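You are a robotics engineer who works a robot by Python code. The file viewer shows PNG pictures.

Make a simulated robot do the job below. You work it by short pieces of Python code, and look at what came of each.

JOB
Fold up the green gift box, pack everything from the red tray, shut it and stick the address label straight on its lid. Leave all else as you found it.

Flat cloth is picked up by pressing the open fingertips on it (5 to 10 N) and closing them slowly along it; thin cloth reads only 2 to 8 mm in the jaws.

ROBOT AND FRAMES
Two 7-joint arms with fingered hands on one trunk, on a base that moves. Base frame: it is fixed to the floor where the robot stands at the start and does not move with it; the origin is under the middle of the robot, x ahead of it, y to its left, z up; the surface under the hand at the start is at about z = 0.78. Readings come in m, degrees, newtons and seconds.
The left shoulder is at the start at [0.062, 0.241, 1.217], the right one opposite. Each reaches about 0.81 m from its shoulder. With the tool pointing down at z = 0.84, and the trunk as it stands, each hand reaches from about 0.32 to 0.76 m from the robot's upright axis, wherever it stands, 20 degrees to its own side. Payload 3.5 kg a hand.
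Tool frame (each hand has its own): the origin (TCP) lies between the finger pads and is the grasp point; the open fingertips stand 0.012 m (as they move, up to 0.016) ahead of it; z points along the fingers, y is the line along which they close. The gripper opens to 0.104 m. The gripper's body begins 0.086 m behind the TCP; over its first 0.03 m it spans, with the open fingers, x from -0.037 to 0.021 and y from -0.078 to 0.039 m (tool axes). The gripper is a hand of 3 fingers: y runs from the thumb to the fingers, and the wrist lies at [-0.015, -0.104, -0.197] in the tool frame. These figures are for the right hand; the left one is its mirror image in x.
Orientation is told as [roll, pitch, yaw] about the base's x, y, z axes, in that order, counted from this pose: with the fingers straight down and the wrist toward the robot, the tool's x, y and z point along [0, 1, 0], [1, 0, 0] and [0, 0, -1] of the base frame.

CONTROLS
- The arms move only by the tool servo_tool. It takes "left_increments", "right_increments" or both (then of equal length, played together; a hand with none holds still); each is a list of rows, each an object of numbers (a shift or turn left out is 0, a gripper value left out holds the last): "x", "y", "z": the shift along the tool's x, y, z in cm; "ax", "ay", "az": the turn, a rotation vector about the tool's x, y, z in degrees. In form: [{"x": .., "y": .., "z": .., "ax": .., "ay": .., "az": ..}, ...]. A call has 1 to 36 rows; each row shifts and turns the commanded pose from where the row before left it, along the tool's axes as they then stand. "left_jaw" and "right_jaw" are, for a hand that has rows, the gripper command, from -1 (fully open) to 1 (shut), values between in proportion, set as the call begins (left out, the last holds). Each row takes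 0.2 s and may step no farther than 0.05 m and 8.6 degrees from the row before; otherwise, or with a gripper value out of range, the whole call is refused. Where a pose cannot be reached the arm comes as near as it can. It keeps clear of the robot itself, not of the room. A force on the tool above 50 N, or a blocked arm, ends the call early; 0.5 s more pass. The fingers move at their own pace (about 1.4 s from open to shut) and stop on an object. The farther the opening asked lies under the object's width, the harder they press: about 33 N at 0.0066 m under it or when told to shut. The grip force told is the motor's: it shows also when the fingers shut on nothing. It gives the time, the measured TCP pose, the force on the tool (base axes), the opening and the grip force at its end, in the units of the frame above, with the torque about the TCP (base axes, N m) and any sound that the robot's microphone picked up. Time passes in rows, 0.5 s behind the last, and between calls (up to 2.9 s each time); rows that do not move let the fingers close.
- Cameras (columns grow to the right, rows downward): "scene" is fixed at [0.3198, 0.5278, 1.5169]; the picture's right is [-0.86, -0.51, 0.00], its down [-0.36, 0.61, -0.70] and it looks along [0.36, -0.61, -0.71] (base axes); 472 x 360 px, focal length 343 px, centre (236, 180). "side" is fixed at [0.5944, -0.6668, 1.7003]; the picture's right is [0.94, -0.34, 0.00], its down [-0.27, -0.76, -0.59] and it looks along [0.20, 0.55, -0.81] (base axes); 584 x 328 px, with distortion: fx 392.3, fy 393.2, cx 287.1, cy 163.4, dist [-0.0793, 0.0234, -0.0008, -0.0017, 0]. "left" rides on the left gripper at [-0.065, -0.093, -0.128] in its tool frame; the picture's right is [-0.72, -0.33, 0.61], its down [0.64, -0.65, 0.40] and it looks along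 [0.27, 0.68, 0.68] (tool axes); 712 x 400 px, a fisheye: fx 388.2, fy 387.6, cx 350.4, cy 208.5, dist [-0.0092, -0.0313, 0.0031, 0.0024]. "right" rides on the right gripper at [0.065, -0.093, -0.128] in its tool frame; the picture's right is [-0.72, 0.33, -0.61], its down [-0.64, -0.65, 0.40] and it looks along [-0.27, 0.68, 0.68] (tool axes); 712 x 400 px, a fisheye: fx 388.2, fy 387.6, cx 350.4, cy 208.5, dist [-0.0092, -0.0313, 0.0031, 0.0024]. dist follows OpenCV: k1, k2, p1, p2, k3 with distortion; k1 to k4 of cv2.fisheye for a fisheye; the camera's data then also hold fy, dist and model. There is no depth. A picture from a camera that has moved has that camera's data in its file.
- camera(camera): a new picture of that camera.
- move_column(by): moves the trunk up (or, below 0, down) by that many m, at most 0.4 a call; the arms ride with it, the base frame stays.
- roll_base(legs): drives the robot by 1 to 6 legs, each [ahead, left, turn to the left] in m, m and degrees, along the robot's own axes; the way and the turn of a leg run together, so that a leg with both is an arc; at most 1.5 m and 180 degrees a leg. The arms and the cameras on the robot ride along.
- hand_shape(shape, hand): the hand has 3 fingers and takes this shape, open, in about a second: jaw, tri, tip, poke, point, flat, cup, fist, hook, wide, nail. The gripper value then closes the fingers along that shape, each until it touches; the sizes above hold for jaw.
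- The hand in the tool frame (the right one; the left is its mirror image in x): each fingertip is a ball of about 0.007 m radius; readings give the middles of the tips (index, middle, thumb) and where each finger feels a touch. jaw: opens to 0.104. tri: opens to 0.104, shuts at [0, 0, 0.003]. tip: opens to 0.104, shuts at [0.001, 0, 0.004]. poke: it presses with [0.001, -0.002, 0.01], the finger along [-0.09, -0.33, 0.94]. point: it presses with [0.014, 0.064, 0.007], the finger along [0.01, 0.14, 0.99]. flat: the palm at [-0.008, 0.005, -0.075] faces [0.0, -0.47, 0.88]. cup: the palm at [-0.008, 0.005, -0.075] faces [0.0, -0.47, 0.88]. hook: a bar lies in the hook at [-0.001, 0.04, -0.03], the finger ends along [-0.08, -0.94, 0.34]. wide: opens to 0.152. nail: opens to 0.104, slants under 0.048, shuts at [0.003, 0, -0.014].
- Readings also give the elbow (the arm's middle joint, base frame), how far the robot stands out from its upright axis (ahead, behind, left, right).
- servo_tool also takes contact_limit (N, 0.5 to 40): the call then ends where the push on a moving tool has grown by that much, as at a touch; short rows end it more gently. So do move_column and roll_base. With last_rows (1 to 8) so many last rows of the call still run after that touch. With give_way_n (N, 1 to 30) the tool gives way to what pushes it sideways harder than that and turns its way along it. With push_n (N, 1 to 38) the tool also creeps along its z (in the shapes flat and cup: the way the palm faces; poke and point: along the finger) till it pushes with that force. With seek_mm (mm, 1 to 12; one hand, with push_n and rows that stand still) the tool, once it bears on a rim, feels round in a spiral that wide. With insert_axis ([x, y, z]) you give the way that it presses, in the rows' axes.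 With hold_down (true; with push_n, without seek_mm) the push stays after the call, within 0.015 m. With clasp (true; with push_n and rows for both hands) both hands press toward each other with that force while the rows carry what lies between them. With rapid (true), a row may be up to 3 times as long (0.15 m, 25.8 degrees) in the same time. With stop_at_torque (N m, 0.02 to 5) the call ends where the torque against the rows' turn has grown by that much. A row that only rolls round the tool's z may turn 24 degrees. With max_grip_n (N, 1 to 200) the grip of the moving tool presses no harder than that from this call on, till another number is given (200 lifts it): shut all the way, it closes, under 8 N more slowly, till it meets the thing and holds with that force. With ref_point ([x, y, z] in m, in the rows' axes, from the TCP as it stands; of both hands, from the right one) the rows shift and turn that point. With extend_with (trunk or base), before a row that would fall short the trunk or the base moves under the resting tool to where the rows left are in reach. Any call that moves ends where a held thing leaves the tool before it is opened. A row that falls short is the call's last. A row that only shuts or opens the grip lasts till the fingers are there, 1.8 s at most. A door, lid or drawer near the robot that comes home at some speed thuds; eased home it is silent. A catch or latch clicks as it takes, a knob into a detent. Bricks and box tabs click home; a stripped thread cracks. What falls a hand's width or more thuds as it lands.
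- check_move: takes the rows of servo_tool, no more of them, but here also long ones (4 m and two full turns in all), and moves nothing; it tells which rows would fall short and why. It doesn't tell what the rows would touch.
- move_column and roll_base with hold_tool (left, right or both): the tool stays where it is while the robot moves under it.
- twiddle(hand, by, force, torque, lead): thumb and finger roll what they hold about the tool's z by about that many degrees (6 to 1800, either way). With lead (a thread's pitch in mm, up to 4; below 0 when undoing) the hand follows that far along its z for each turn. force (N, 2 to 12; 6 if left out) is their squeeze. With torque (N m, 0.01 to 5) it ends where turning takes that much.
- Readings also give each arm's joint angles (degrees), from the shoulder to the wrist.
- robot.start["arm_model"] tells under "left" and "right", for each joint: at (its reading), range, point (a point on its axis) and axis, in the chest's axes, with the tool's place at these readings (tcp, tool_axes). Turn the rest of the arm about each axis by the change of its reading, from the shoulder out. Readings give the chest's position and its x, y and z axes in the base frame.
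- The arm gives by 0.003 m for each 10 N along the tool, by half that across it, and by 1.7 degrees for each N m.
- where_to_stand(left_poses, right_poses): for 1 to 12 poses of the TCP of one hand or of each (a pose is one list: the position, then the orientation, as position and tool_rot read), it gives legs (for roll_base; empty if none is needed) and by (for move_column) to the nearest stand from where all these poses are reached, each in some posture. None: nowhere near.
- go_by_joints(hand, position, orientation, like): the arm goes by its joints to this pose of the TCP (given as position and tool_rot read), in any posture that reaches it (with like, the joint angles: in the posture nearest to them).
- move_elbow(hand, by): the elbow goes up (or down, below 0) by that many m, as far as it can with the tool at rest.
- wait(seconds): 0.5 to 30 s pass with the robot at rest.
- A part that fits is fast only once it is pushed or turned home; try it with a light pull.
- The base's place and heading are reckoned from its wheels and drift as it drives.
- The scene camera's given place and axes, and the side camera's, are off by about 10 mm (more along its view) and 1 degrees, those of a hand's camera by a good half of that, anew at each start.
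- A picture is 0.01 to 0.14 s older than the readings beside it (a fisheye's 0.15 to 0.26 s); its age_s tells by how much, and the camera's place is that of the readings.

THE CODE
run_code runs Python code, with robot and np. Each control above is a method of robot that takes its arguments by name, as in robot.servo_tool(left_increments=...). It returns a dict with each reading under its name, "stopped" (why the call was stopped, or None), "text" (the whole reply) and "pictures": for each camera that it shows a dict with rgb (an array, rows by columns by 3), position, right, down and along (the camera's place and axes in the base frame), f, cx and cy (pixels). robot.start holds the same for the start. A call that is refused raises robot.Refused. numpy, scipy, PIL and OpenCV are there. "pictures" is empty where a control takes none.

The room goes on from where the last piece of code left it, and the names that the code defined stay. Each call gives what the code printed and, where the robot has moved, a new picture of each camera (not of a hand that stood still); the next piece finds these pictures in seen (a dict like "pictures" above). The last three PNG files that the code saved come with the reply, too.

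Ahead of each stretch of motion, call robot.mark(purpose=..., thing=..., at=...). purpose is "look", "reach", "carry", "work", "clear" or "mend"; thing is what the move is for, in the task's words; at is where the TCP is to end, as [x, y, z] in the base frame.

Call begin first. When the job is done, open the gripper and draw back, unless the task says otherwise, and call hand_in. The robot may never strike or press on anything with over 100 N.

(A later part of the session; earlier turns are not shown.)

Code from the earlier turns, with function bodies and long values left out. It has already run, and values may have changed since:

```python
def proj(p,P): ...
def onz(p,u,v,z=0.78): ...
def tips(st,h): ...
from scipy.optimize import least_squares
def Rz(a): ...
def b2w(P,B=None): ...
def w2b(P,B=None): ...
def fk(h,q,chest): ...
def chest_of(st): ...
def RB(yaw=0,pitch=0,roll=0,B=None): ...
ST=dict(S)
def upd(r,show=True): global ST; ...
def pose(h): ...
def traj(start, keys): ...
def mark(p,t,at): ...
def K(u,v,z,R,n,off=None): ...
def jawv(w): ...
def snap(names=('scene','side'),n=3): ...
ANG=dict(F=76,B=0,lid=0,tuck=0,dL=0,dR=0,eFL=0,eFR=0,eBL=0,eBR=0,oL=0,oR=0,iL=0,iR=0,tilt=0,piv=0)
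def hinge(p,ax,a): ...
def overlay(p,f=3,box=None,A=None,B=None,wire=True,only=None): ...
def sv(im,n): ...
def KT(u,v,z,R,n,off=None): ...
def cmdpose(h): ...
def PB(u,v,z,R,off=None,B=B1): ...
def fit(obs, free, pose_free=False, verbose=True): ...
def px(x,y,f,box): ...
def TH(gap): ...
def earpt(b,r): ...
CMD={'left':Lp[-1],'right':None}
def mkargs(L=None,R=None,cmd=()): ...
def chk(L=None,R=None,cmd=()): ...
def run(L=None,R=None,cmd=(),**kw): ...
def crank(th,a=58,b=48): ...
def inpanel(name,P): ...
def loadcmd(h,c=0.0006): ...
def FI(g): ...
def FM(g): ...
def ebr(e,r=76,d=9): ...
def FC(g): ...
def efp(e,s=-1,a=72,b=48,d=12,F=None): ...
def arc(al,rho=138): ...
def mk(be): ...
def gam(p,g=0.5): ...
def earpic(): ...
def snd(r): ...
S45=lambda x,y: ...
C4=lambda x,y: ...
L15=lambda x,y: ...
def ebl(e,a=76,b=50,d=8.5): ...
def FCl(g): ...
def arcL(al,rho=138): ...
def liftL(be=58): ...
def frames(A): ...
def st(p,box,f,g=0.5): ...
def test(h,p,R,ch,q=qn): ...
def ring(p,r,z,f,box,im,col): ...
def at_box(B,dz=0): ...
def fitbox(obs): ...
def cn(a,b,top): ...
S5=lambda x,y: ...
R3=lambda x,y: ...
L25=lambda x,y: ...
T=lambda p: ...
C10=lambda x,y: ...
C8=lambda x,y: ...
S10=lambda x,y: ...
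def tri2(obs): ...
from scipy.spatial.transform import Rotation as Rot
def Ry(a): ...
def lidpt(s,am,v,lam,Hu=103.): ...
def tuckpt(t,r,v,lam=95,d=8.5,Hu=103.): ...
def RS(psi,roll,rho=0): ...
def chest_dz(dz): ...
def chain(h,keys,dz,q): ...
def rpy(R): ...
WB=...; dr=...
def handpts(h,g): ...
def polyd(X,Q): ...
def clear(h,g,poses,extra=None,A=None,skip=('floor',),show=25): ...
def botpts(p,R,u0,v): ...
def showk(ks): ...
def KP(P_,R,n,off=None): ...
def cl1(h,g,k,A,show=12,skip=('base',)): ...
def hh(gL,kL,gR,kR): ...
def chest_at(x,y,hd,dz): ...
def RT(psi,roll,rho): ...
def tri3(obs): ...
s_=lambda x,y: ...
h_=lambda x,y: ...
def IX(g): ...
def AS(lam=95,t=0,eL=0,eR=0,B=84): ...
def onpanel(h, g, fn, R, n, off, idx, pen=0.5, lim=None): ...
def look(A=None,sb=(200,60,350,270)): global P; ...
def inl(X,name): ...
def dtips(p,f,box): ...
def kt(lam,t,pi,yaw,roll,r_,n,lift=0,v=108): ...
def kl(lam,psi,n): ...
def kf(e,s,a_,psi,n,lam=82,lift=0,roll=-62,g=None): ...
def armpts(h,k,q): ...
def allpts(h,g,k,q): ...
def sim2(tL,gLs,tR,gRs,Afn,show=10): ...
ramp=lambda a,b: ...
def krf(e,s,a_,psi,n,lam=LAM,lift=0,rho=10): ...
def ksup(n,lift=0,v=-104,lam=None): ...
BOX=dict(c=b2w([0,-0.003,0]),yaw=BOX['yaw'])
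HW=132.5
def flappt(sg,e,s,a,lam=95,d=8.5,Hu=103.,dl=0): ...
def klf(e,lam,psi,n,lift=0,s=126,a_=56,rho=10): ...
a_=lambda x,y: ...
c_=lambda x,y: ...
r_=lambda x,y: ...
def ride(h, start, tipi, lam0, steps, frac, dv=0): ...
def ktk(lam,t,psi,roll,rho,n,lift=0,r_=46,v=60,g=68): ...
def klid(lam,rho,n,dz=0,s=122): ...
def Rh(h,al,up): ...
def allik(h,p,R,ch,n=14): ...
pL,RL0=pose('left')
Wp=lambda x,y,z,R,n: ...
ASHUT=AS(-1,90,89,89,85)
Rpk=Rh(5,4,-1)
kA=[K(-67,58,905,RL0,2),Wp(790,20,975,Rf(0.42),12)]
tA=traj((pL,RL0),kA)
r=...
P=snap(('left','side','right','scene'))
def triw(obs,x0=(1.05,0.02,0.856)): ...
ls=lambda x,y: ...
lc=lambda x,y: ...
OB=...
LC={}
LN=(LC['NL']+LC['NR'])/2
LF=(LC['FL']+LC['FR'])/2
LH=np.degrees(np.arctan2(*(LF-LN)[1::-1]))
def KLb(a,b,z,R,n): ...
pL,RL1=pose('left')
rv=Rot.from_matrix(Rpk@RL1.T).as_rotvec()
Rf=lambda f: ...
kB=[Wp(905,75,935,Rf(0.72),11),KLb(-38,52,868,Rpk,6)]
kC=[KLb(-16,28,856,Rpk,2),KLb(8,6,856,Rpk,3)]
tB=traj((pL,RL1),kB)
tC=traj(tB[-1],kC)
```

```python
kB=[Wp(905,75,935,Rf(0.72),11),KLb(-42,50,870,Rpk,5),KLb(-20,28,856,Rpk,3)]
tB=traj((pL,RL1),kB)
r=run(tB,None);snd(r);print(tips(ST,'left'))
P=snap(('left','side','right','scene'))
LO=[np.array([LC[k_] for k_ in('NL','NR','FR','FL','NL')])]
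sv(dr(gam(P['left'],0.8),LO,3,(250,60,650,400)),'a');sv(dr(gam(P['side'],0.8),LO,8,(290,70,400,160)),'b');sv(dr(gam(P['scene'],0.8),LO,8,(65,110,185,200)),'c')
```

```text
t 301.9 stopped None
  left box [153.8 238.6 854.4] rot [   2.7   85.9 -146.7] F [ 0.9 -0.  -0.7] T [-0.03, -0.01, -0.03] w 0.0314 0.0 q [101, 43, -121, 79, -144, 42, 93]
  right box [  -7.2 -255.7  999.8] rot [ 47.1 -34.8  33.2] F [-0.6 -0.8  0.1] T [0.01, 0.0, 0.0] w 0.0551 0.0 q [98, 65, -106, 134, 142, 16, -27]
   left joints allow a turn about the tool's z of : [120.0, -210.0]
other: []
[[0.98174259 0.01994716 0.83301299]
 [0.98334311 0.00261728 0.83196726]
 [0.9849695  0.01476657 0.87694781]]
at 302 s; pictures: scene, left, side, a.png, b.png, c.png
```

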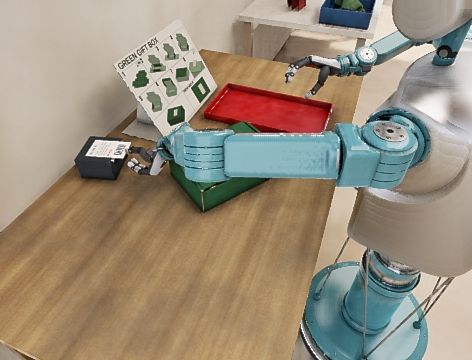

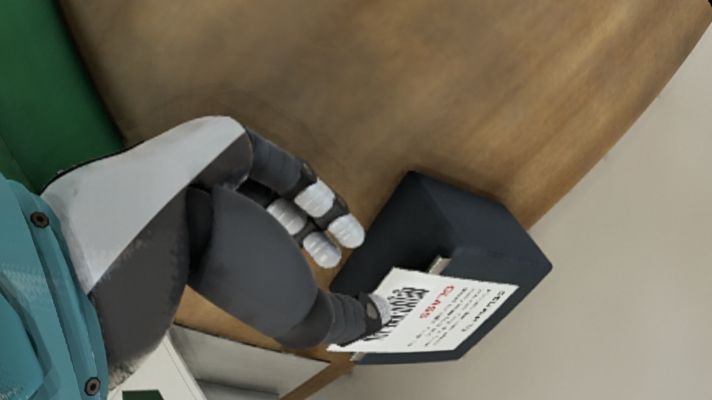

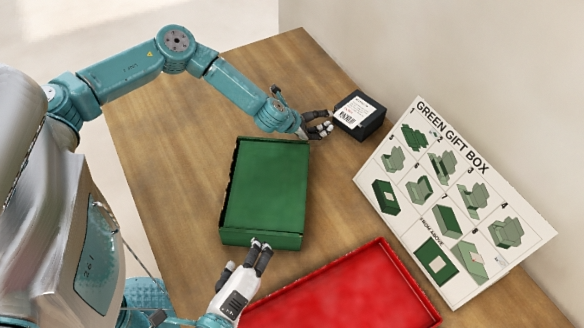

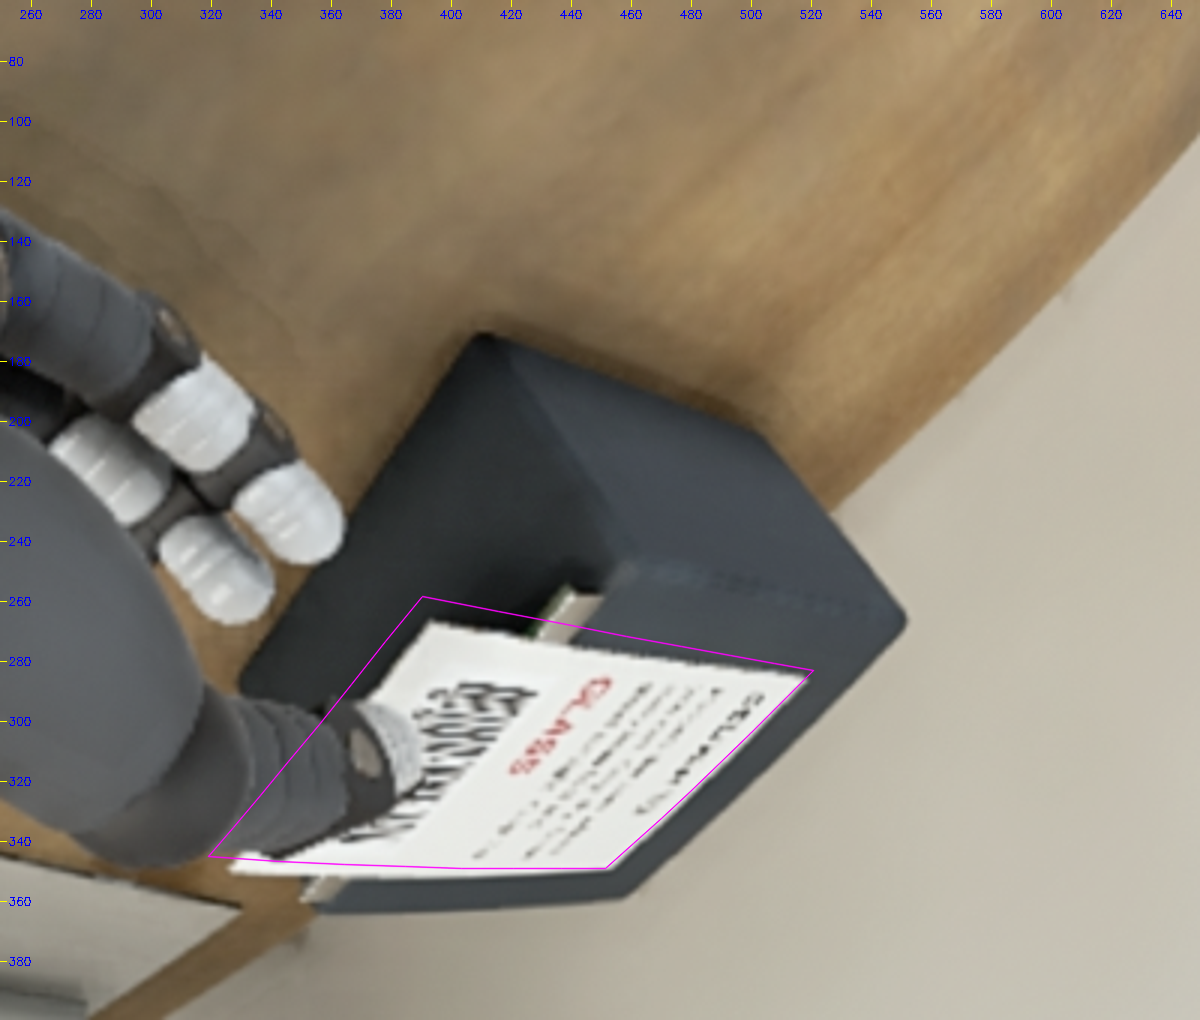

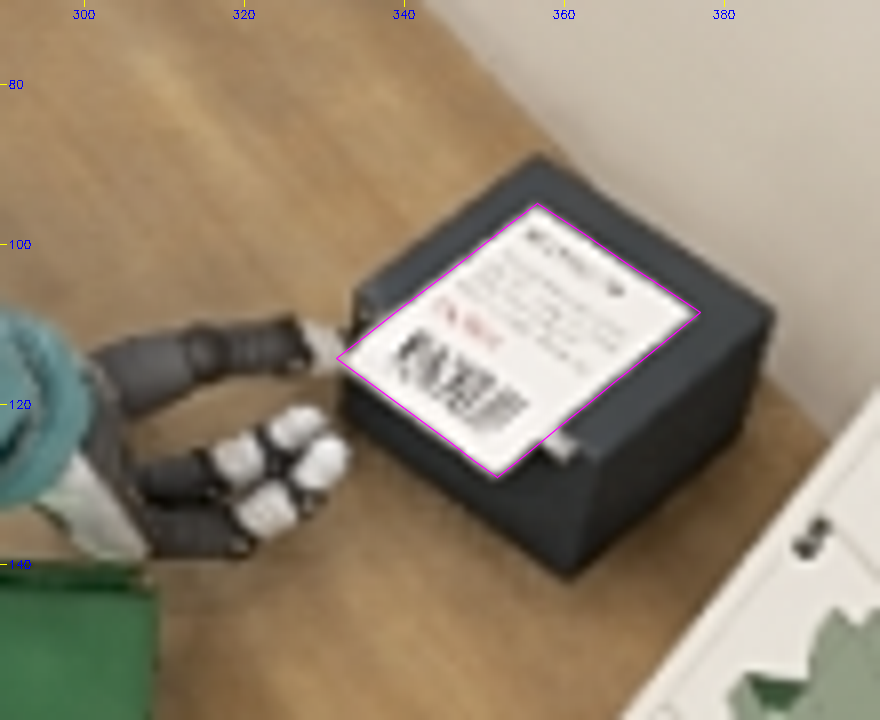

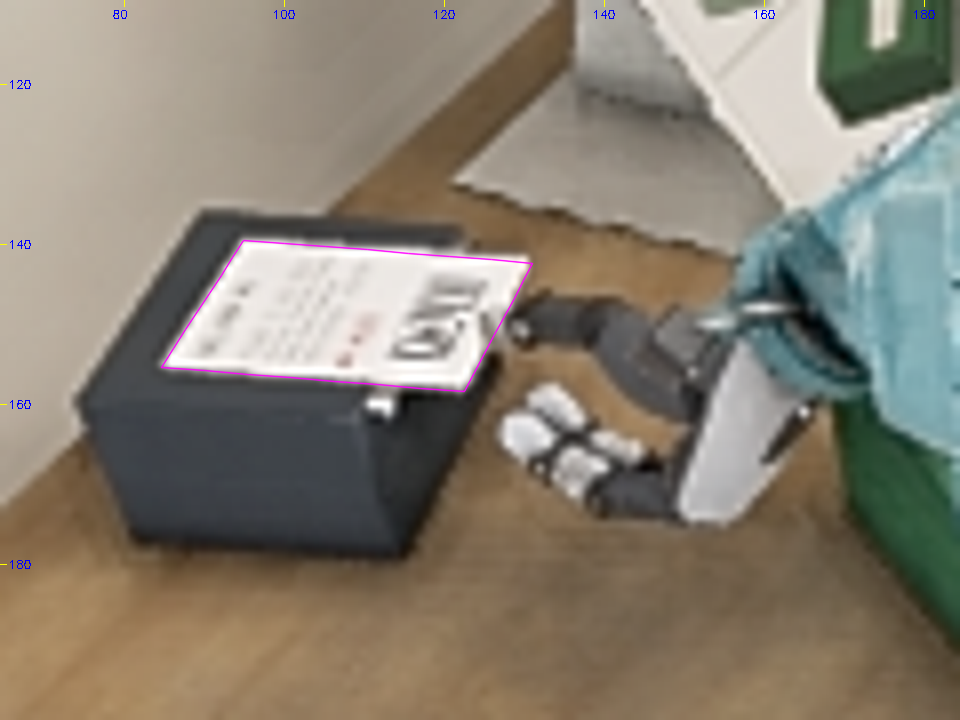

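```python
ll=lambda x,y:px(x,y,3,(250,60));PL0=P['left']
OB2={'NL':(430,620),'NR':(229,871),'FL':(810,679),'FR':(610,870)}
for k_ in OB2:
    o=[(P['side'],OB[k_][0][1]),(P['scene'],OB[k_][1][1]),(P['left'],ll(*OB2[k_]))];LC[k_],res=triw(o);print(k_,(LC[k_]*1000).round(1),res)
LN=(LC['NL']+LC['NR'])/2;LF=(LC['FL']+LC['FR'])/2;LH=np.degrees(np.arctan2(*(LF-LN)[1::-1]));print(LN,LH,np.linalg.norm(LF-LN),np.linalg.norm(LC['NL']-LC['NR']),np.linalg.norm(LC['FL']-LC['FR']))
toL=lambda X:((np.asarray(X)-np.r_[LN[:2],0])@Rz(LH)*1000).round(1)
for xy in[(570,585),(300,900),(602,597)]: print('bar',toL(onz(P['left'],*ll(*xy),0.854)))
for xy in[(478,335),(238,683)]: print('foot',toL(onz(P['left'],*ll(*xy),0.78)))
k=KLb(8,6,857,Rpk,1);print(toL(k[0]+np.array([[-.006,.007,.004],[.011,.007,.004],[0,-.008,.003]])@Rpk.T))
```

```text
NL [994.7  31.4 859.6] [ 0.3 -0.7 -0.5 -1.4 -0.2 -0.3]
NR [1028.1  -37.4  858. ] [ 0.8 -1.8 -1.1 -0.  -0.6 -0.2]
FL [1098.8   77.3  859. ] [ 0.4 -0.1  0.5 -0.6  0.1 -0.2]
FR [1131.9    8.3  857.3] [ 0.2 -0.7  0.   0.1 -0.2 -0.1]
[ 1.01139431 -0.00296439  0.8588085 ] 23.75647850837589 0.11357466813633815 0.07647640320549727 0.07660933881064556
bar [ 27.3  46.5 854. ]
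bar [ 30.2 -55.7 854. ]
bar [ 36.7  45.3 854. ]
foot [ 39.2  53.2 780. ]
foot [ 40.3 -64.7 780. ]
[[ 13.2  10.6 849.7]
 [  7.8  -5.5 849.7]
 [ 11.4   4.9 864.8]]
at 302 s; pictures: none, as the robot has not moved
```

```python
r=run(traj(pose('left'),[KLb(9,3,858.5,Rpk,4)]),None);print(toL(tips(ST,'left')))
if r['stopped'] is None and np.linalg.norm(ST['left_contact_force'])<2.5:
    r=run([CMD['left']]*4,None,cmd=('left',),left_jaw=1,max_grip_n=12);snd(r);print(toL(tips(ST,'left')))
P=snap(('left','side','right','scene'))
LO=[np.array([LC[k_] for k_ in('NL','NR','FR','FL','NL')])]
sv(dr(gam(P['left'],0.8),LO,3,(250,60,650,400)),'a');sv(dr(gam(P['scene'],0.8),LO,8,(65,110,185,200)),'c')
```

```text
t 303.3 stopped None
  left box [193.5 245.4 857.9] rot [  -3.7   85.8 -153.6] F [ 0.6 -0.8  0.5] T [0.0, -0.03, 0.0] w 0.0314 0.0 q [101, 36, -122, 65, -135, 36, 85]
  right box [  -7.2 -255.7  999.8] rot [ 47.1 -34.8  33.2] F [-0.2  1.4 -0.2] T [0.0, -0.02, 0.01] w 0.0551 0.0 q [99, 65, -107, 134, 142, 16, -27]
   left joints allow a turn about the tool's z of : [90.0, -140.0]
[[ 13.3   7.5 836.6]
 [  7.6  -9.  835.4]
 [ 14.    1.  880.4]]
t 305.7 stopped None
  left box [193.4 245.9 857.9] rot [  -3.5   85.7 -153.3] F [0.8 1.3 0.3] T [0.0, 0.02, 0.02] w 0.0002 11.5 q [101, 36, -122, 65, -135, 36, 85]
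  right box [  -7.1 -255.7  999.7] rot [ 47.1 -34.8  33.2] F [-0.4 -0.4 -0.2] T [0.01, 0.0, 0.02] w 0.0551 0.0 q [98, 65, -107, 134, 142, 16, -27]
   left_mean force : [0.18, 0.0, -0.11]
   left_touch : [[-0.0051, -0.0039, 0.0032], [0.0119, -0.0023, 0.0034], [-0.0002, -0.0038, 0.0033]]
   right_mean force : [-0.13, 0.04, 0.14]
   left joints allow a turn about the tool's z of : [90.0, -140.0]
other: []
[[ 16.    7.4 855.3]
 [ 10.2  -9.2 854.9]
 [ 14.    2.7 866.9]]
at 306 s; pictures: scene, left, side, a.png, c.png
```

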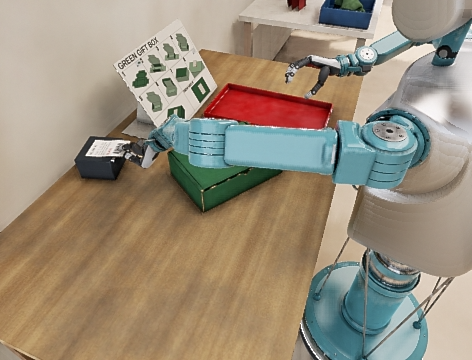

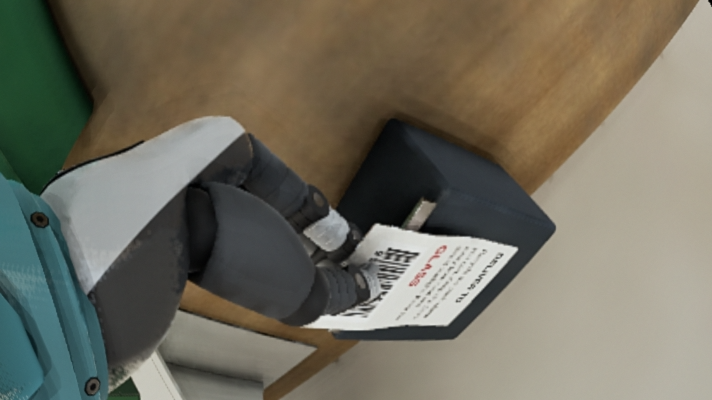

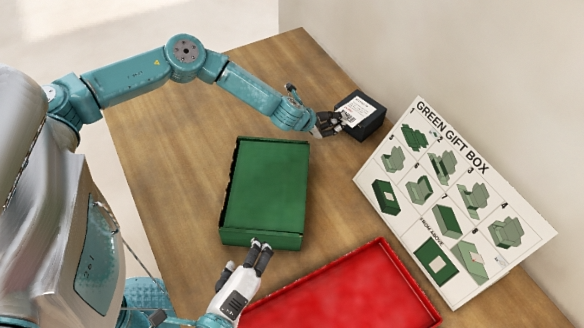

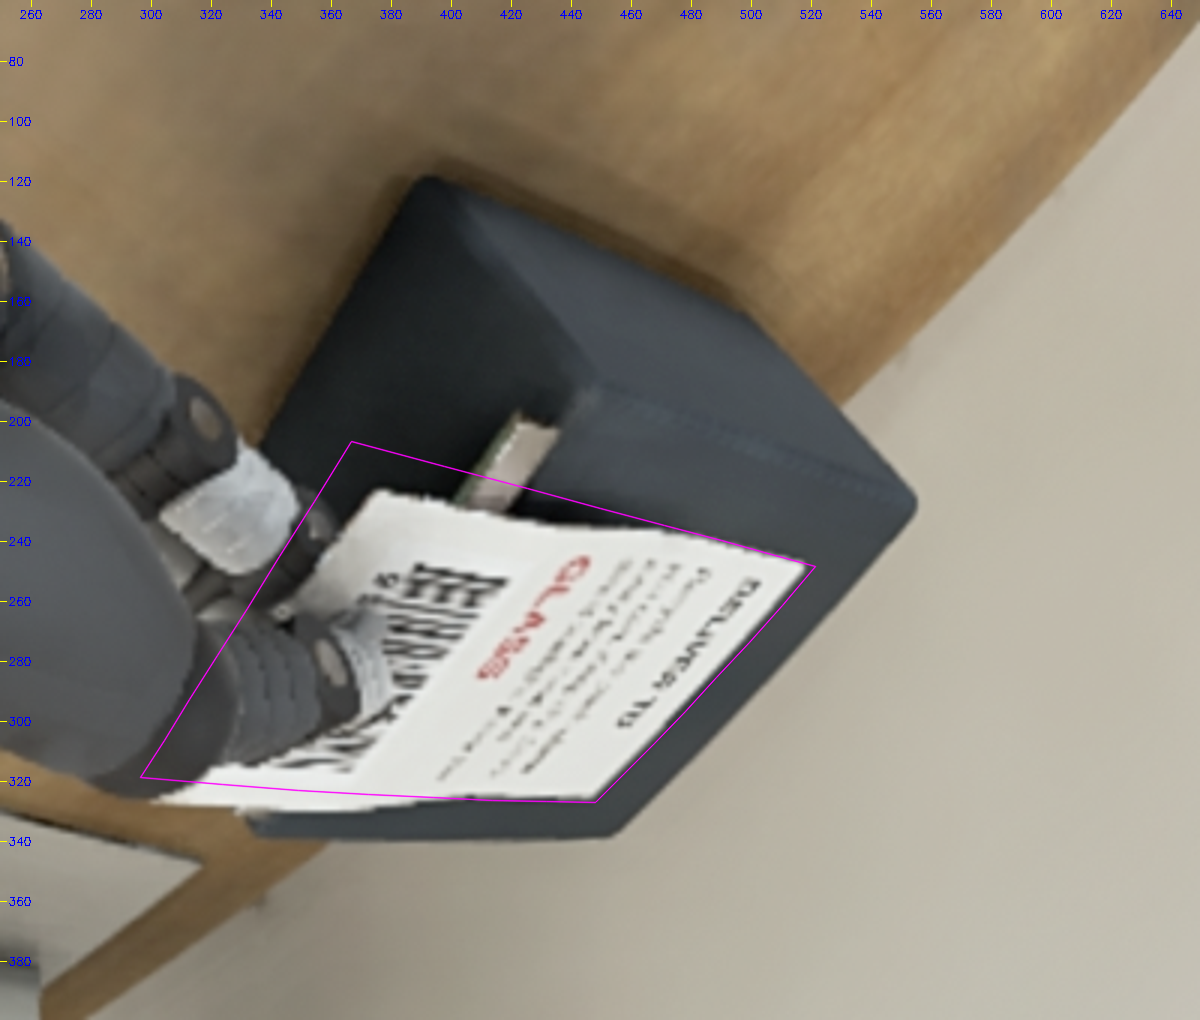

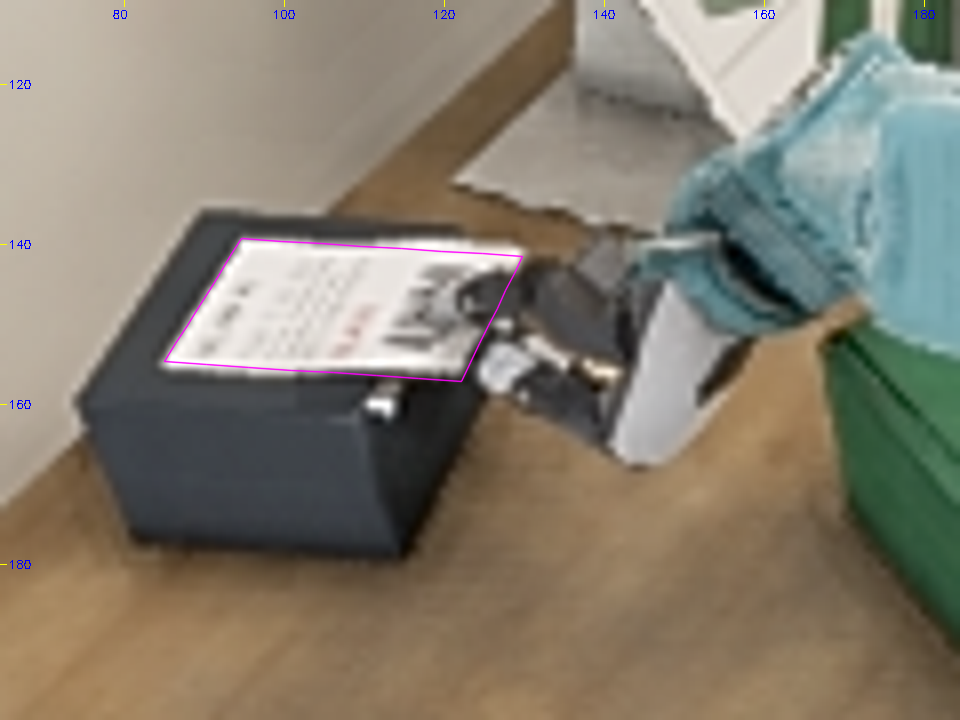

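```python
Rpl=Rh(5,14,-1)
mark('carry','address label',b2w([-.045,0,.9]))
r=run(traj(CMD['left'],[KLb(12,3,880,Rh(5,10,-1),3),KLb(14,3,908,Rpl,3)]),None,cmd=('left',),contact_limit=6);snd(r);print(toL(tips(ST,'left')))
P=snap(('left','side','right','scene'))
sv(dr(gam(P['left'],0.8),LO,3,(250,60,650,400)),'a');sv(dr(gam(P['scene'],0.8),LO,8,(65,110,185,200)),'c');sv(dr(gam(P['right'],0.8),LO,7,(200,190,340,300)),'b')
```

```text
t 308.2 stopped None
  left box [195.4 251.6 908.2] rot [   0.2   76.2 -149.4] F [ 0.2 -0.5 -0.4] T [0.01, 0.0, -0.05] w 0.0002 12.0 q [108, 36, -119, 61, -107, 44, 58]
  right box [  -7.1 -255.8  999.7] rot [ 47.1 -34.8  33.2] F [0.1 0.4 0.6] T [0.01, -0.02, 0.0] w 0.0551 0.1 q [98, 65, -107, 134, 142, 16, -27]
   left_touch : [[-0.005, -0.0037, 0.0035], [0.0111, -0.0032, 0.0032], [0.0007, -0.0032, 0.0024]]
   left joints allow a turn about the tool's z of : [130.0, -360.0]
other: []
[[ 21.2   9.7 905. ]
 [ 15.4  -6.9 904.7]
 [ 21.1   4.5 916.4]]
at 308 s; pictures: scene, left, side, a.png, c.png, b.png
```

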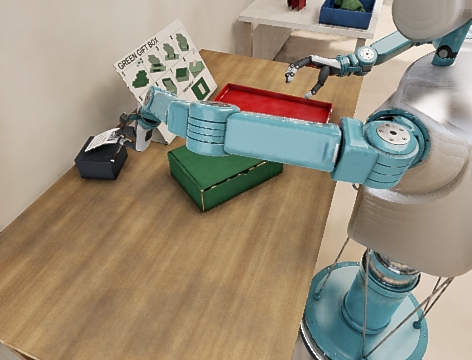

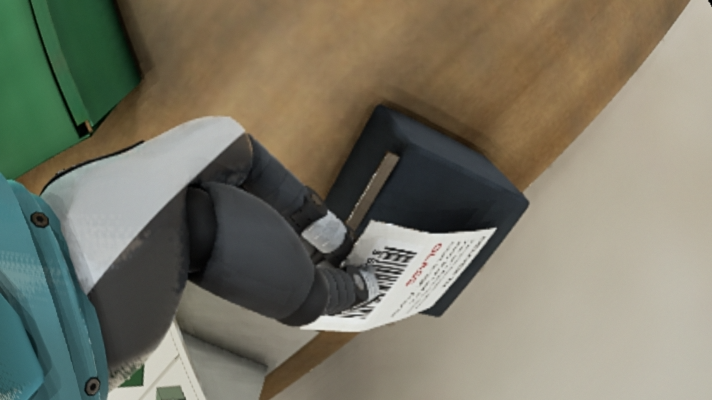

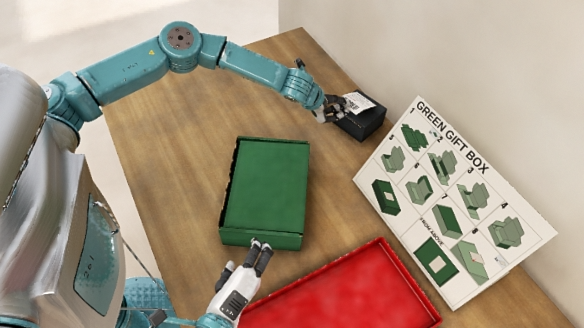

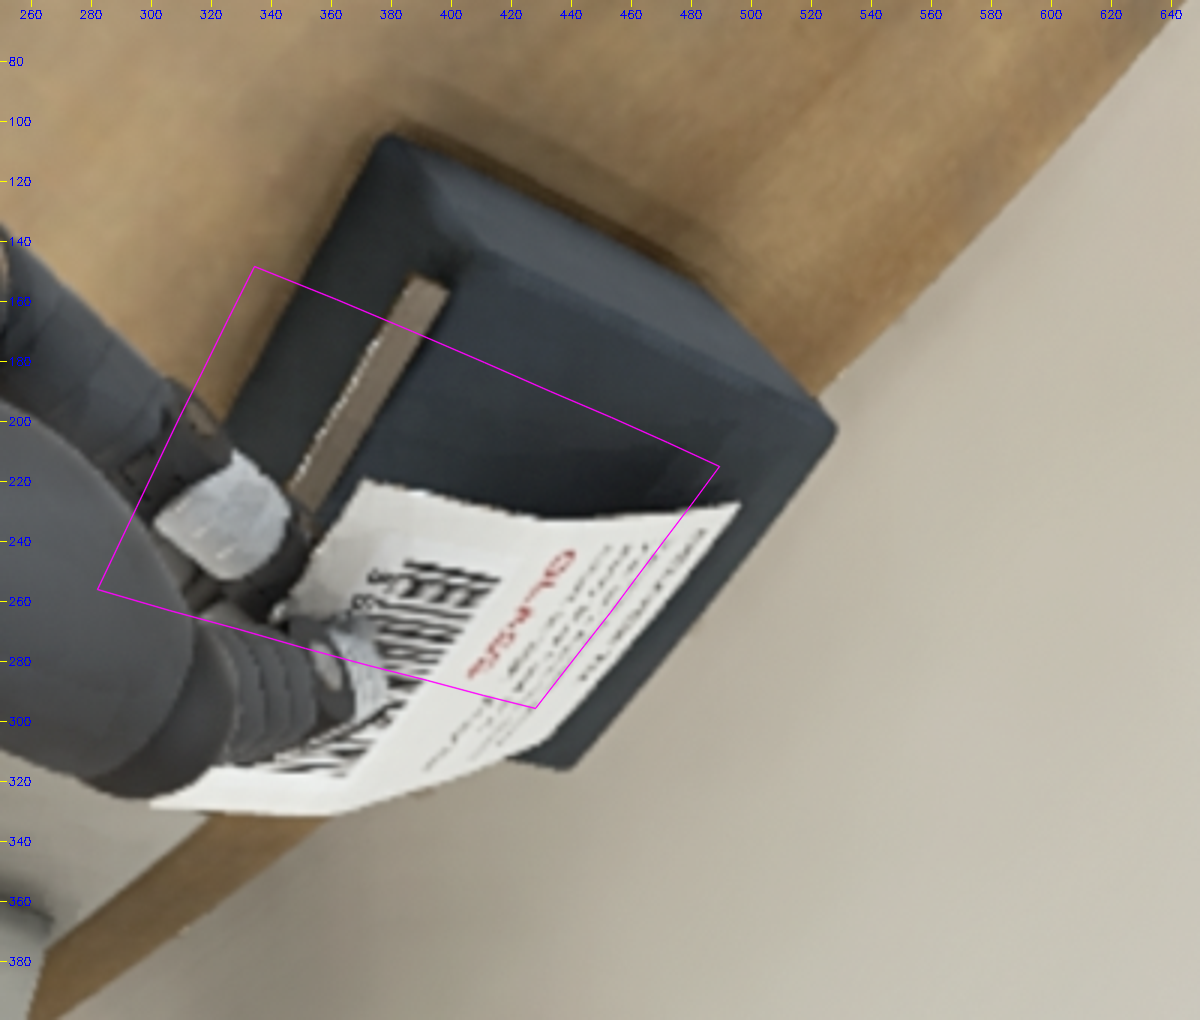

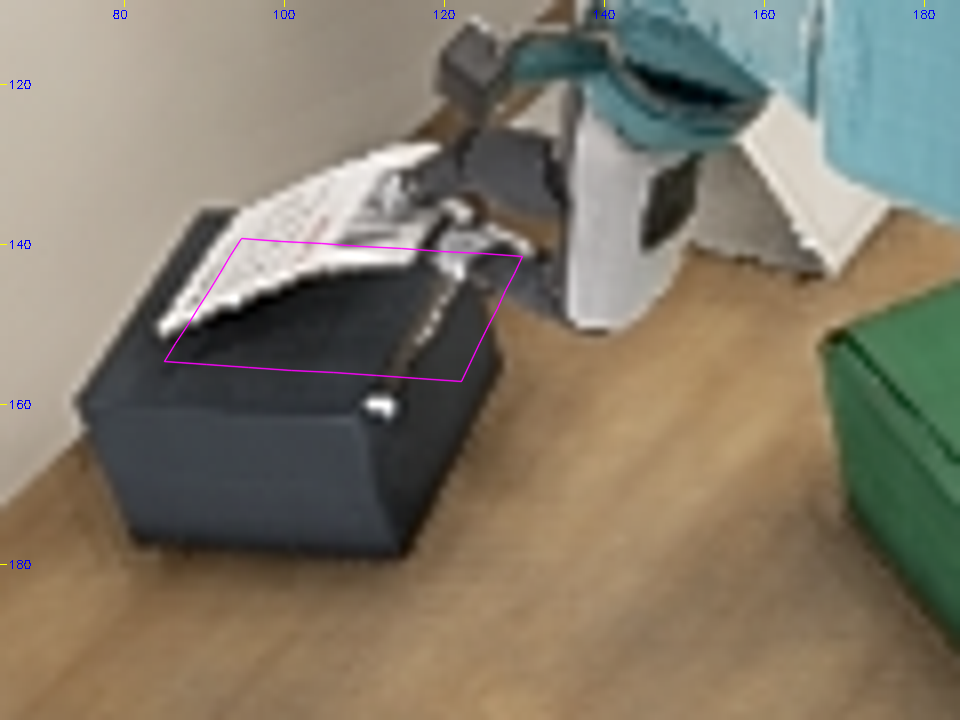

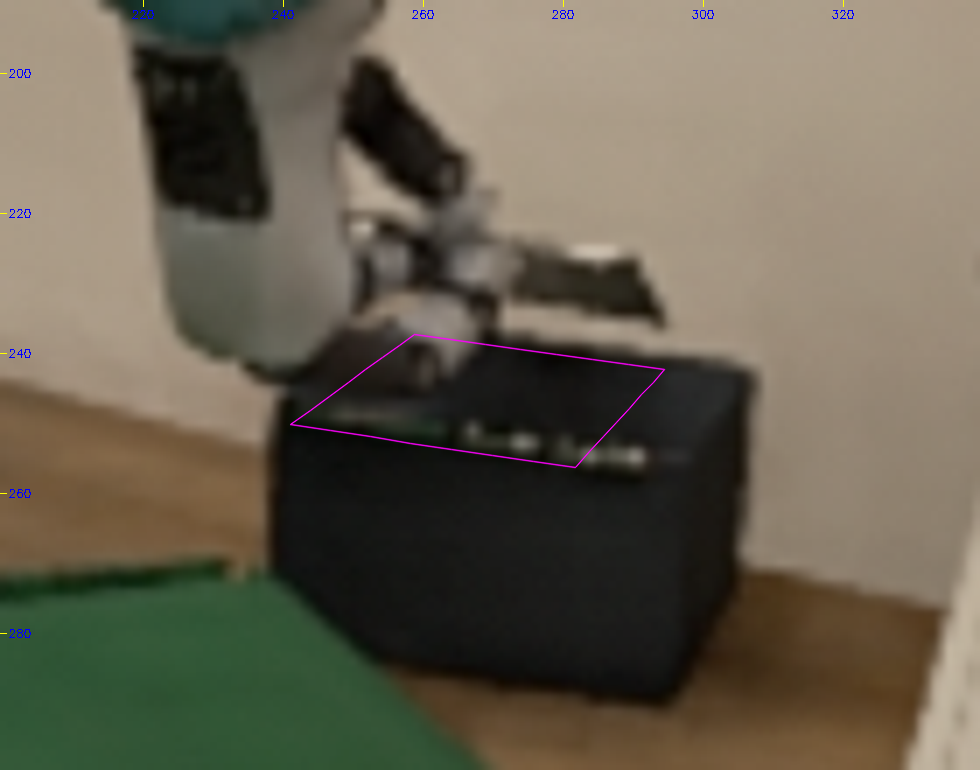

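```python
R00=Rh(5,0,-1);lat=Rz(LH)@[0,1,0]
def RLab(th,dy=0): return Rz(BOX['yaw']+dy-LH)@Rot.from_rotvec(lat*np.radians(th)).as_matrix()@R00
OFFL=R00.T@(Rz(LH)@np.array([0.0035,-0.003,0]))+[0,-0.0035,0]   # pinch point on the label's centre line, tool frame
def KLab(u,v,H,th,n,dy=0): return K(u,v,866+H,RLab(th,dy),n,OFFL)
pL,RL2=pose('left')
kD=[Wp(975,-5,958,Rh(-5,15,-1),4),KLab(60,85,100,18,4,dy=20),KLab(-22,0,80,20,5)]
tD=traj((pL,RL2),kD)
kE=[KLab(-22,0,50,20,3),KLab(-30,0,28,35,4)];tE=traj(tD[-1],kE)
for i,k in enumerate(tD+tE):
    c=cl1('left',0,k,ASHUT,25)
    if c: print(i,(w2b(k[0])*1000).round(),c)
print([(w2b(p)*1000).round().astype(int).tolist() for p,R in tD]);chk(tD+tE,None)
print('shoulders',[(w2b(fk(h,ST[h+'_joint angles'],chest_of(ST))[2][1])*1000).round() for h in('left','right')])
qR=np.array(ST['right_joint angles'],float);qL=np.array(ST['left_joint angles'],float)
qL,_,XL=allpts('left',0,tE[-1],qL)
for yaw,roll in[(90,0),(90,15),(75,15),(105,10),(60,20)]:
    k=K(48,0,877,RB(yaw,0,roll),1);q,e,Y=allpts('right',36,k,qR)
    D=np.linalg.norm(XL[:,None,:3]-Y[None,:,:3],axis=2)-XL[:,3][:,None]-Y[:,3][None];j=np.unravel_index(D.argmin(),D.shape)
    k2=K(-37,0,877,RB(yaw,0,roll),1);q2,e2,_=allpts('right',36,k2,q)
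    print(yaw,roll,q.round(),round(e,4),int(D.min()),j,q2.round(),round(e2,4))
```

```text
14 [-26.   3. 924.] [('lid', [(3, 23)]), ('tuck', [(3, 25)])]
15 [-26.   3. 914.] [('F', [(9, 22), (4, 25)]), ('lid', [(3, 13), (9, 15), (2, 19)]), ('tuck', [(3, 16), (9, 16), (4, 25)])]
16 [-28.   3. 907.] [('F', [(9, 17), (4, 20), (3, 20)]), ('lid', [(3, 8), (9, 10), (2, 13)]), ('tuck', [(3, 10), (9, 11), (4, 20)])]
17 [-30.   3. 900.] [('F', [(9, 13), (3, 15), (4, 18)]), ('lid', [(3, 5), (9, 8), (2, 9)]), ('tuck', [(3, 6), (9, 8), (8, 18)])]
18 [-33.   3. 895.] [('F', [(9, 11), (3, 11), (4, 19)]), ('lid', [(3, 5), (2, 7), (9, 9)]), ('tuck', [(3, 5), (9, 9), (8, 14)])]
19 [-35.   3. 893.] [('F', [(3, 10), (9, 10), (4, 20)]), ('lid', [(3, 5), (2, 7), (1, 9)]), ('tuck', [(3, 5), (9, 11), (2, 13)])]
[[192, 249, 920], [183, 242, 935], [171, 231, 950], [157, 219, 958], [137, 195, 960], [109, 157, 962], [79, 117, 963], [55, 86, 964], [34, 64, 962], [13, 42, 958], [-5, 23, 952], [-19, 10, 947], [-26, 3, 944]]
check: every row is in reach
shoulders [array([-426.,  -47., 1127.]), array([-317., -516., 1127.])]
90 0 [ 101.  -15. -105.   42.  119.  -46.  -30.] 0.0 62 (np.int64(12), np.int64(1)) [ 104.   -9. -104.   70.   97.  -40.    1.] 0.0
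90 15 [ 94. -23. -90.  16. 121. -63. -43.] 0.0075 62 (np.int64(12), np.int64(0)) [ 95. -10. -93.  55. 109. -52. -15.] 0.0
75 15 [  98.  -14. -103.   37.  124.  -48.  -18.] 0.0 62 (np.int64(12), np.int64(12)) [ 102.   -7. -104.   68.  103.  -38.   13.] 0.0
105 10 [ 95. -23. -90.  17. 122. -66. -57.] 0.0153 55 (np.int64(12), np.int64(1)) [ 94. -16. -90.  45. 113. -61. -37.] 0.0
60 20 [ 103.   -9. -111.   52.  120.  -35.    8.] 0.0 56 (np.int64(12), np.int64(12)) [ 105.   -5. -109.   76.   89.  -32.   45.] 0.0
at 308 s; pictures: scene, side
```

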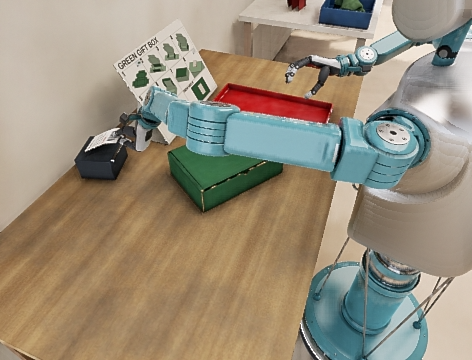

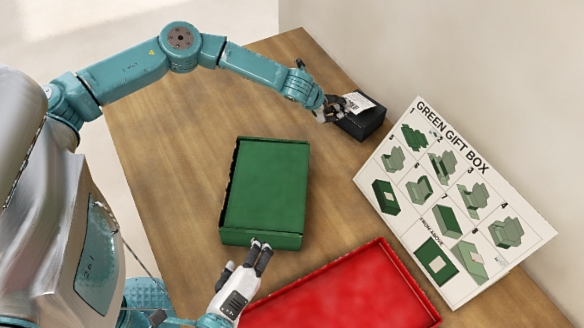

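```python
r=run(tD,None);snd(r)
P=snap(('left','side','right','scene'))
TG=[WB([(-51,38.3,866),(-51,-38.3,866),(62.6,-38.3,866),(62.6,38.3,866),(-51,38.3,866)]),WB([(-85,HW,864),(-85,-HW,864),(103,-HW,867),(103,HW,867),(-85,HW,864)])]
sv(dr(gam(P['left'],0.8),TG,1.8,(0,0,712,400)),'a');sv(dr(gam(P['side'],0.8),TG,7,(205,120,325,260)),'b');sv(dr(gam(P['right'],0.7),TG,3.5,(60,180,400,400)),'c')
```

```text
t 311.3 stopped None
  left box [-2.720e+01  8.000e-01  9.449e+02] rot [ 19.   69.8 180.2] F [ 0.4 -0.1  0.2] T [0.02, 0.03, -0.01] w 0.0002 12.1 q [124, 68, -120, 135, -109, 47, 45]
  right box [  -7.  -255.8  999.7] rot [ 47.1 -34.8  33.2] F [-0.4  1.   0.5] T [0.0, 0.01, 0.02] w 0.0551 0.0 q [97, 65, -106, 133, 141, 16, -26]
   left_touch : [[-0.0048, -0.0033, 0.0031], [0.0098, -0.0038, 0.0025], [0.0009, -0.0025, 0.003]]
   left joints allow a turn about the tool's z of : [30.0, -250.0]
other: []
at 311 s; pictures: scene, left, side, a.png, b.png, c.png
```

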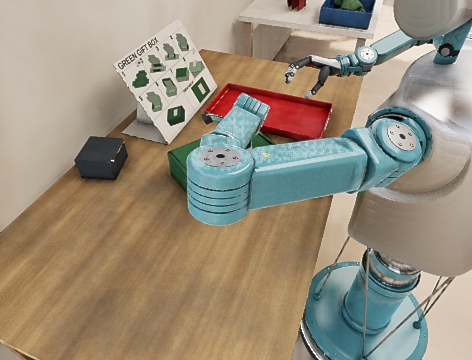

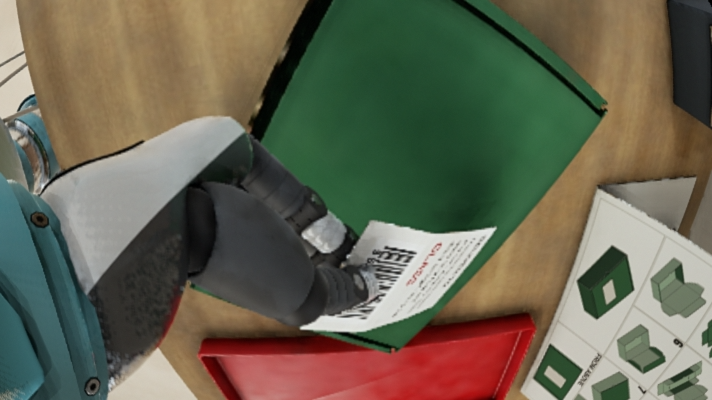

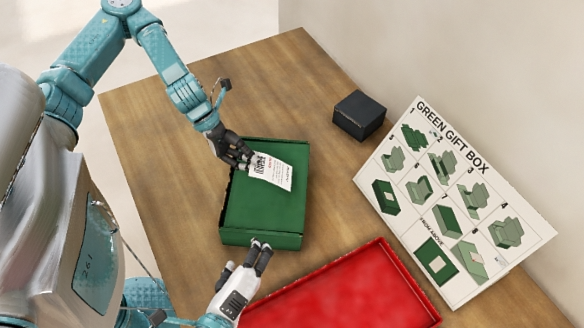

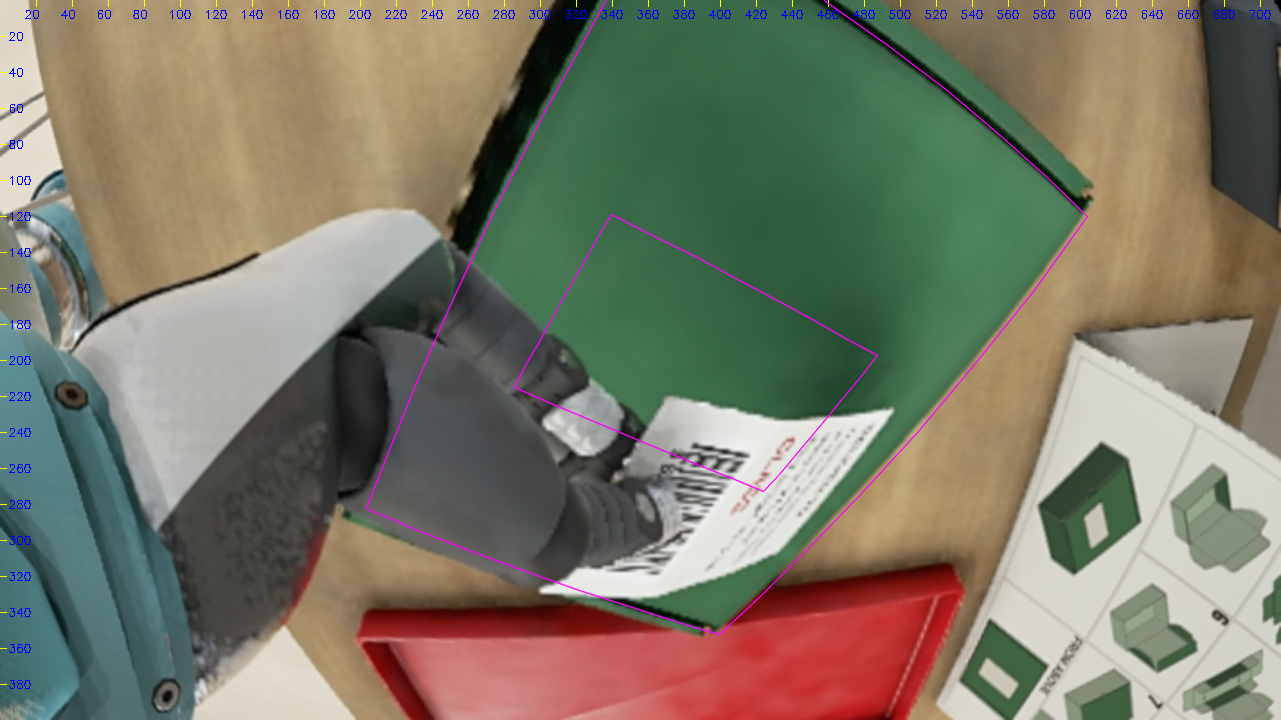

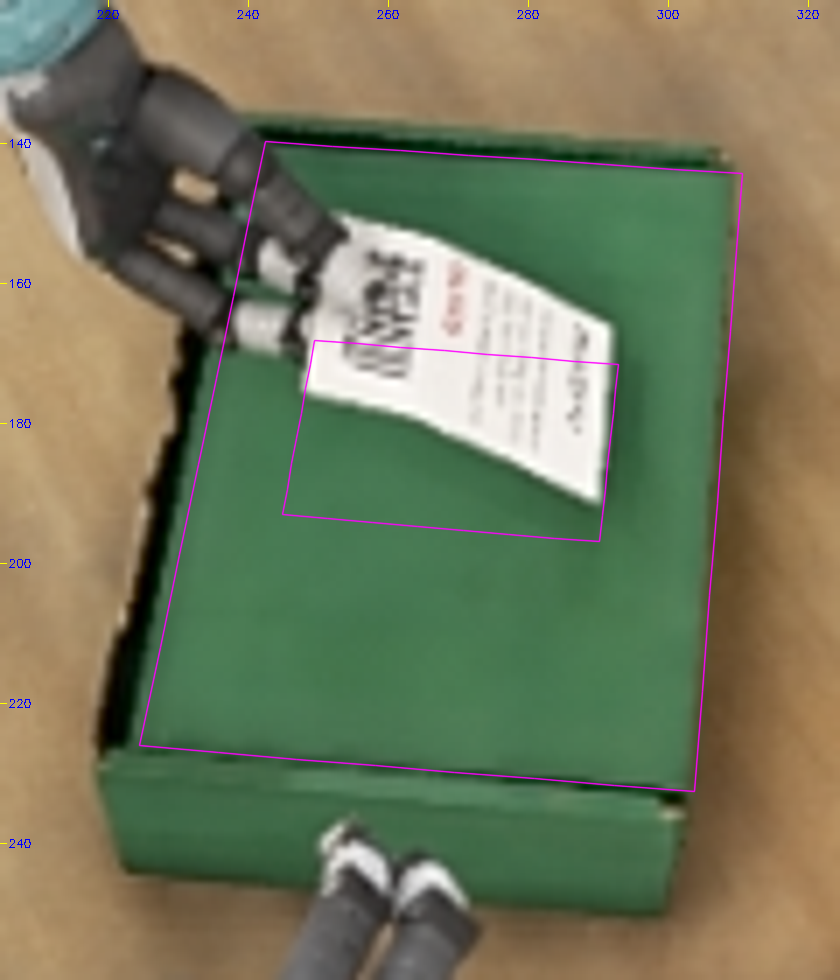

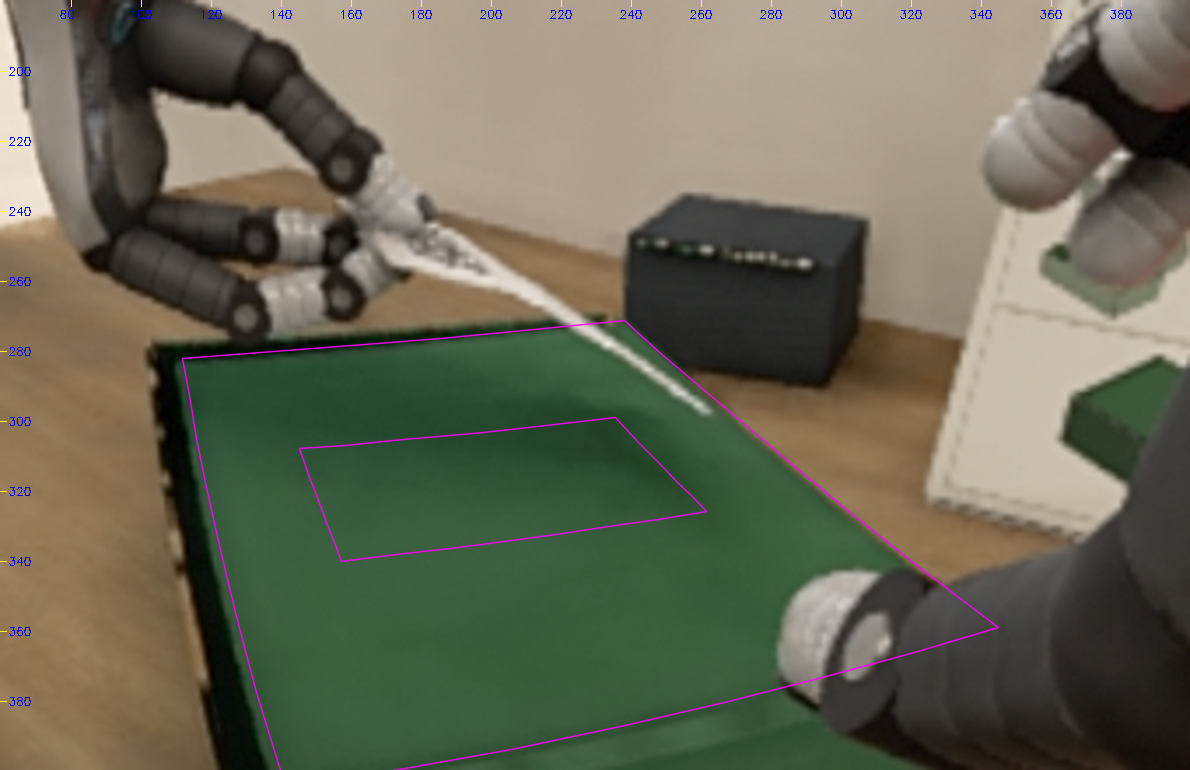

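```python
l18=lambda x,y:px(x,y,1.8,(0,0));s7=lambda x,y:px(x,y,7,(205,120));r35=lambda x,y:px(x,y,3.5,(60,180))
x0=b2w([0,0,.9]);LQ={}
for k_,o in {'NR':[(P['left'],l18(539,593)),(P['side'],s7(301,393))],'FL':[(P['left'],l18(895,409)),(P['side'],s7(615,324))],'FR':[(P['left'],l18(779,554)),(P['side'],s7(602,506)),(P['right'],r35(712,414))]}.items():
    X,res=triw(o,x0);LQ[k_]=w2b(X)*1000;print(k_,LQ[k_].round(1),res)
print('NL',(w2b(onz(P['left'],*l18(667,396),LQ['NR'][2]/1000))*1000).round(1))
print('far edge, left cam only',[(w2b(onz(P['left'],*l18(*xy),0.888))*1000).round(1) for xy in[(895,409),(779,554)]])
print('far edge, side only',[(w2b(onz(P['side'],*s7(*xy),0.888))*1000).round(1) for xy in[(615,324),(602,506)]])
print('lid, left cam',[(w2b(onz(P['left'],*l18(*xy),z))*1000).round(1).tolist() for xy,z in[((1084,213),.867),((714,631),.867),((470,232),.864),((588,8),.864),((835,12),.865)]])
print('lid, side',[(w2b(onz(P['side'],*s7(*xy),z))*1000).round(1).tolist() for xy,z in[((731,172),.867),((686,791),.867),((131,745),.864),((206,346),.864)]])
```

```text
NR [-32.  -41.8 952.5] [-0.5 -0.1  2.1 -0.4]
FL [ 61.4  34.6 896.7] [-0. -0.  0. -0.]
FR [ 63.9 -40.1 899.6] [-0.8 -0.6  0.2 -1.5  1.2 -0.5]
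NL [-34.8  34.7 952.5]
far edge, left cam only [array([ 68.5,  31.1, 888. ]), array([ 74.7, -49.9, 888. ])]
far edge, side only [array([ 61. ,  40.7, 888. ]), array([ 63.2, -37.2, 888. ])]
lid, left cam [[100.5, 132.4, 867.0], [98.8, -131.2, 867.0], [-89.2, 10.6, 864.0], [-88.4, 93.5, 864.0], [-24.0, 131.3, 865.0]]
lid, side [[98.7, 132.7, 867.0], [100.3, -132.7, 867.0], [-87.9, -132.6, 864.0], [-91.1, 32.8, 864.0]]
at 311 s; pictures: none, as the robot has not moved
```

```python
DY=-1.3;Rpr=RB(80,0,-10)
kE=[KLab(-23.5,4,58,20,4,DY),KLab(-24,4,47,20,3,DY),KLab(-32,4,29,35,5,DY)]
tE=traj(pose('left'),kE)
kP=[K(25,-140,975,RB(58,-16,10),6),K(46,-2,905,Rpr,7)]
tP=traj(pose('right'),kP)
sim2(tE[3::2]+[tE[-1]],lambda i:0,tP[3::2]+[tP[-1]],lambda i:36,lambda i:ASHUT,12)
chk(tE+[tE[-1]]*4,tP+traj(tP[-1],[K(46,-2,875,Rpr,3)]))
```

```text
0 [-28   7 922] [] [  14 -184  986] [] hh 170 [6, 0] 
1 [-28   7 914] [] [  25 -140  975] [] hh 131 [12, 0] 
2 [-29   7 907] [('lid', [(3, 7), (9, 10)]), ('tuck', [(3, 9), (9, 10)])] [ 33 -95 957] [] hh 93 [12, 0] 
3 [-33   7 899] [('F', [(9, 11)]), ('lid', [(3, 5), (2, 9), (9, 10)]), ('tuck', [(3, 6), (9, 10)])] [ 40 -48 932] [] hh 65 [12, 0] 
4 [-37   7 894] [('F', [(3, 10), (9, 11)]), ('lid', [(3, 7), (2, 8), (1, 10)]), ('tuck', [(3, 7)])] [ 45 -12 911] [] hh 61 [12, 0] 
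5 [-37   7 894] [('F', [(3, 10), (9, 11)]), ('lid', [(3, 7), (2, 8), (1, 10)]), ('tuck', [(3, 7)])] [ 46  -2 905] [] hh 60 [16, 5] 
check: every row is in reach
at 311 s; pictures: scene, side
```

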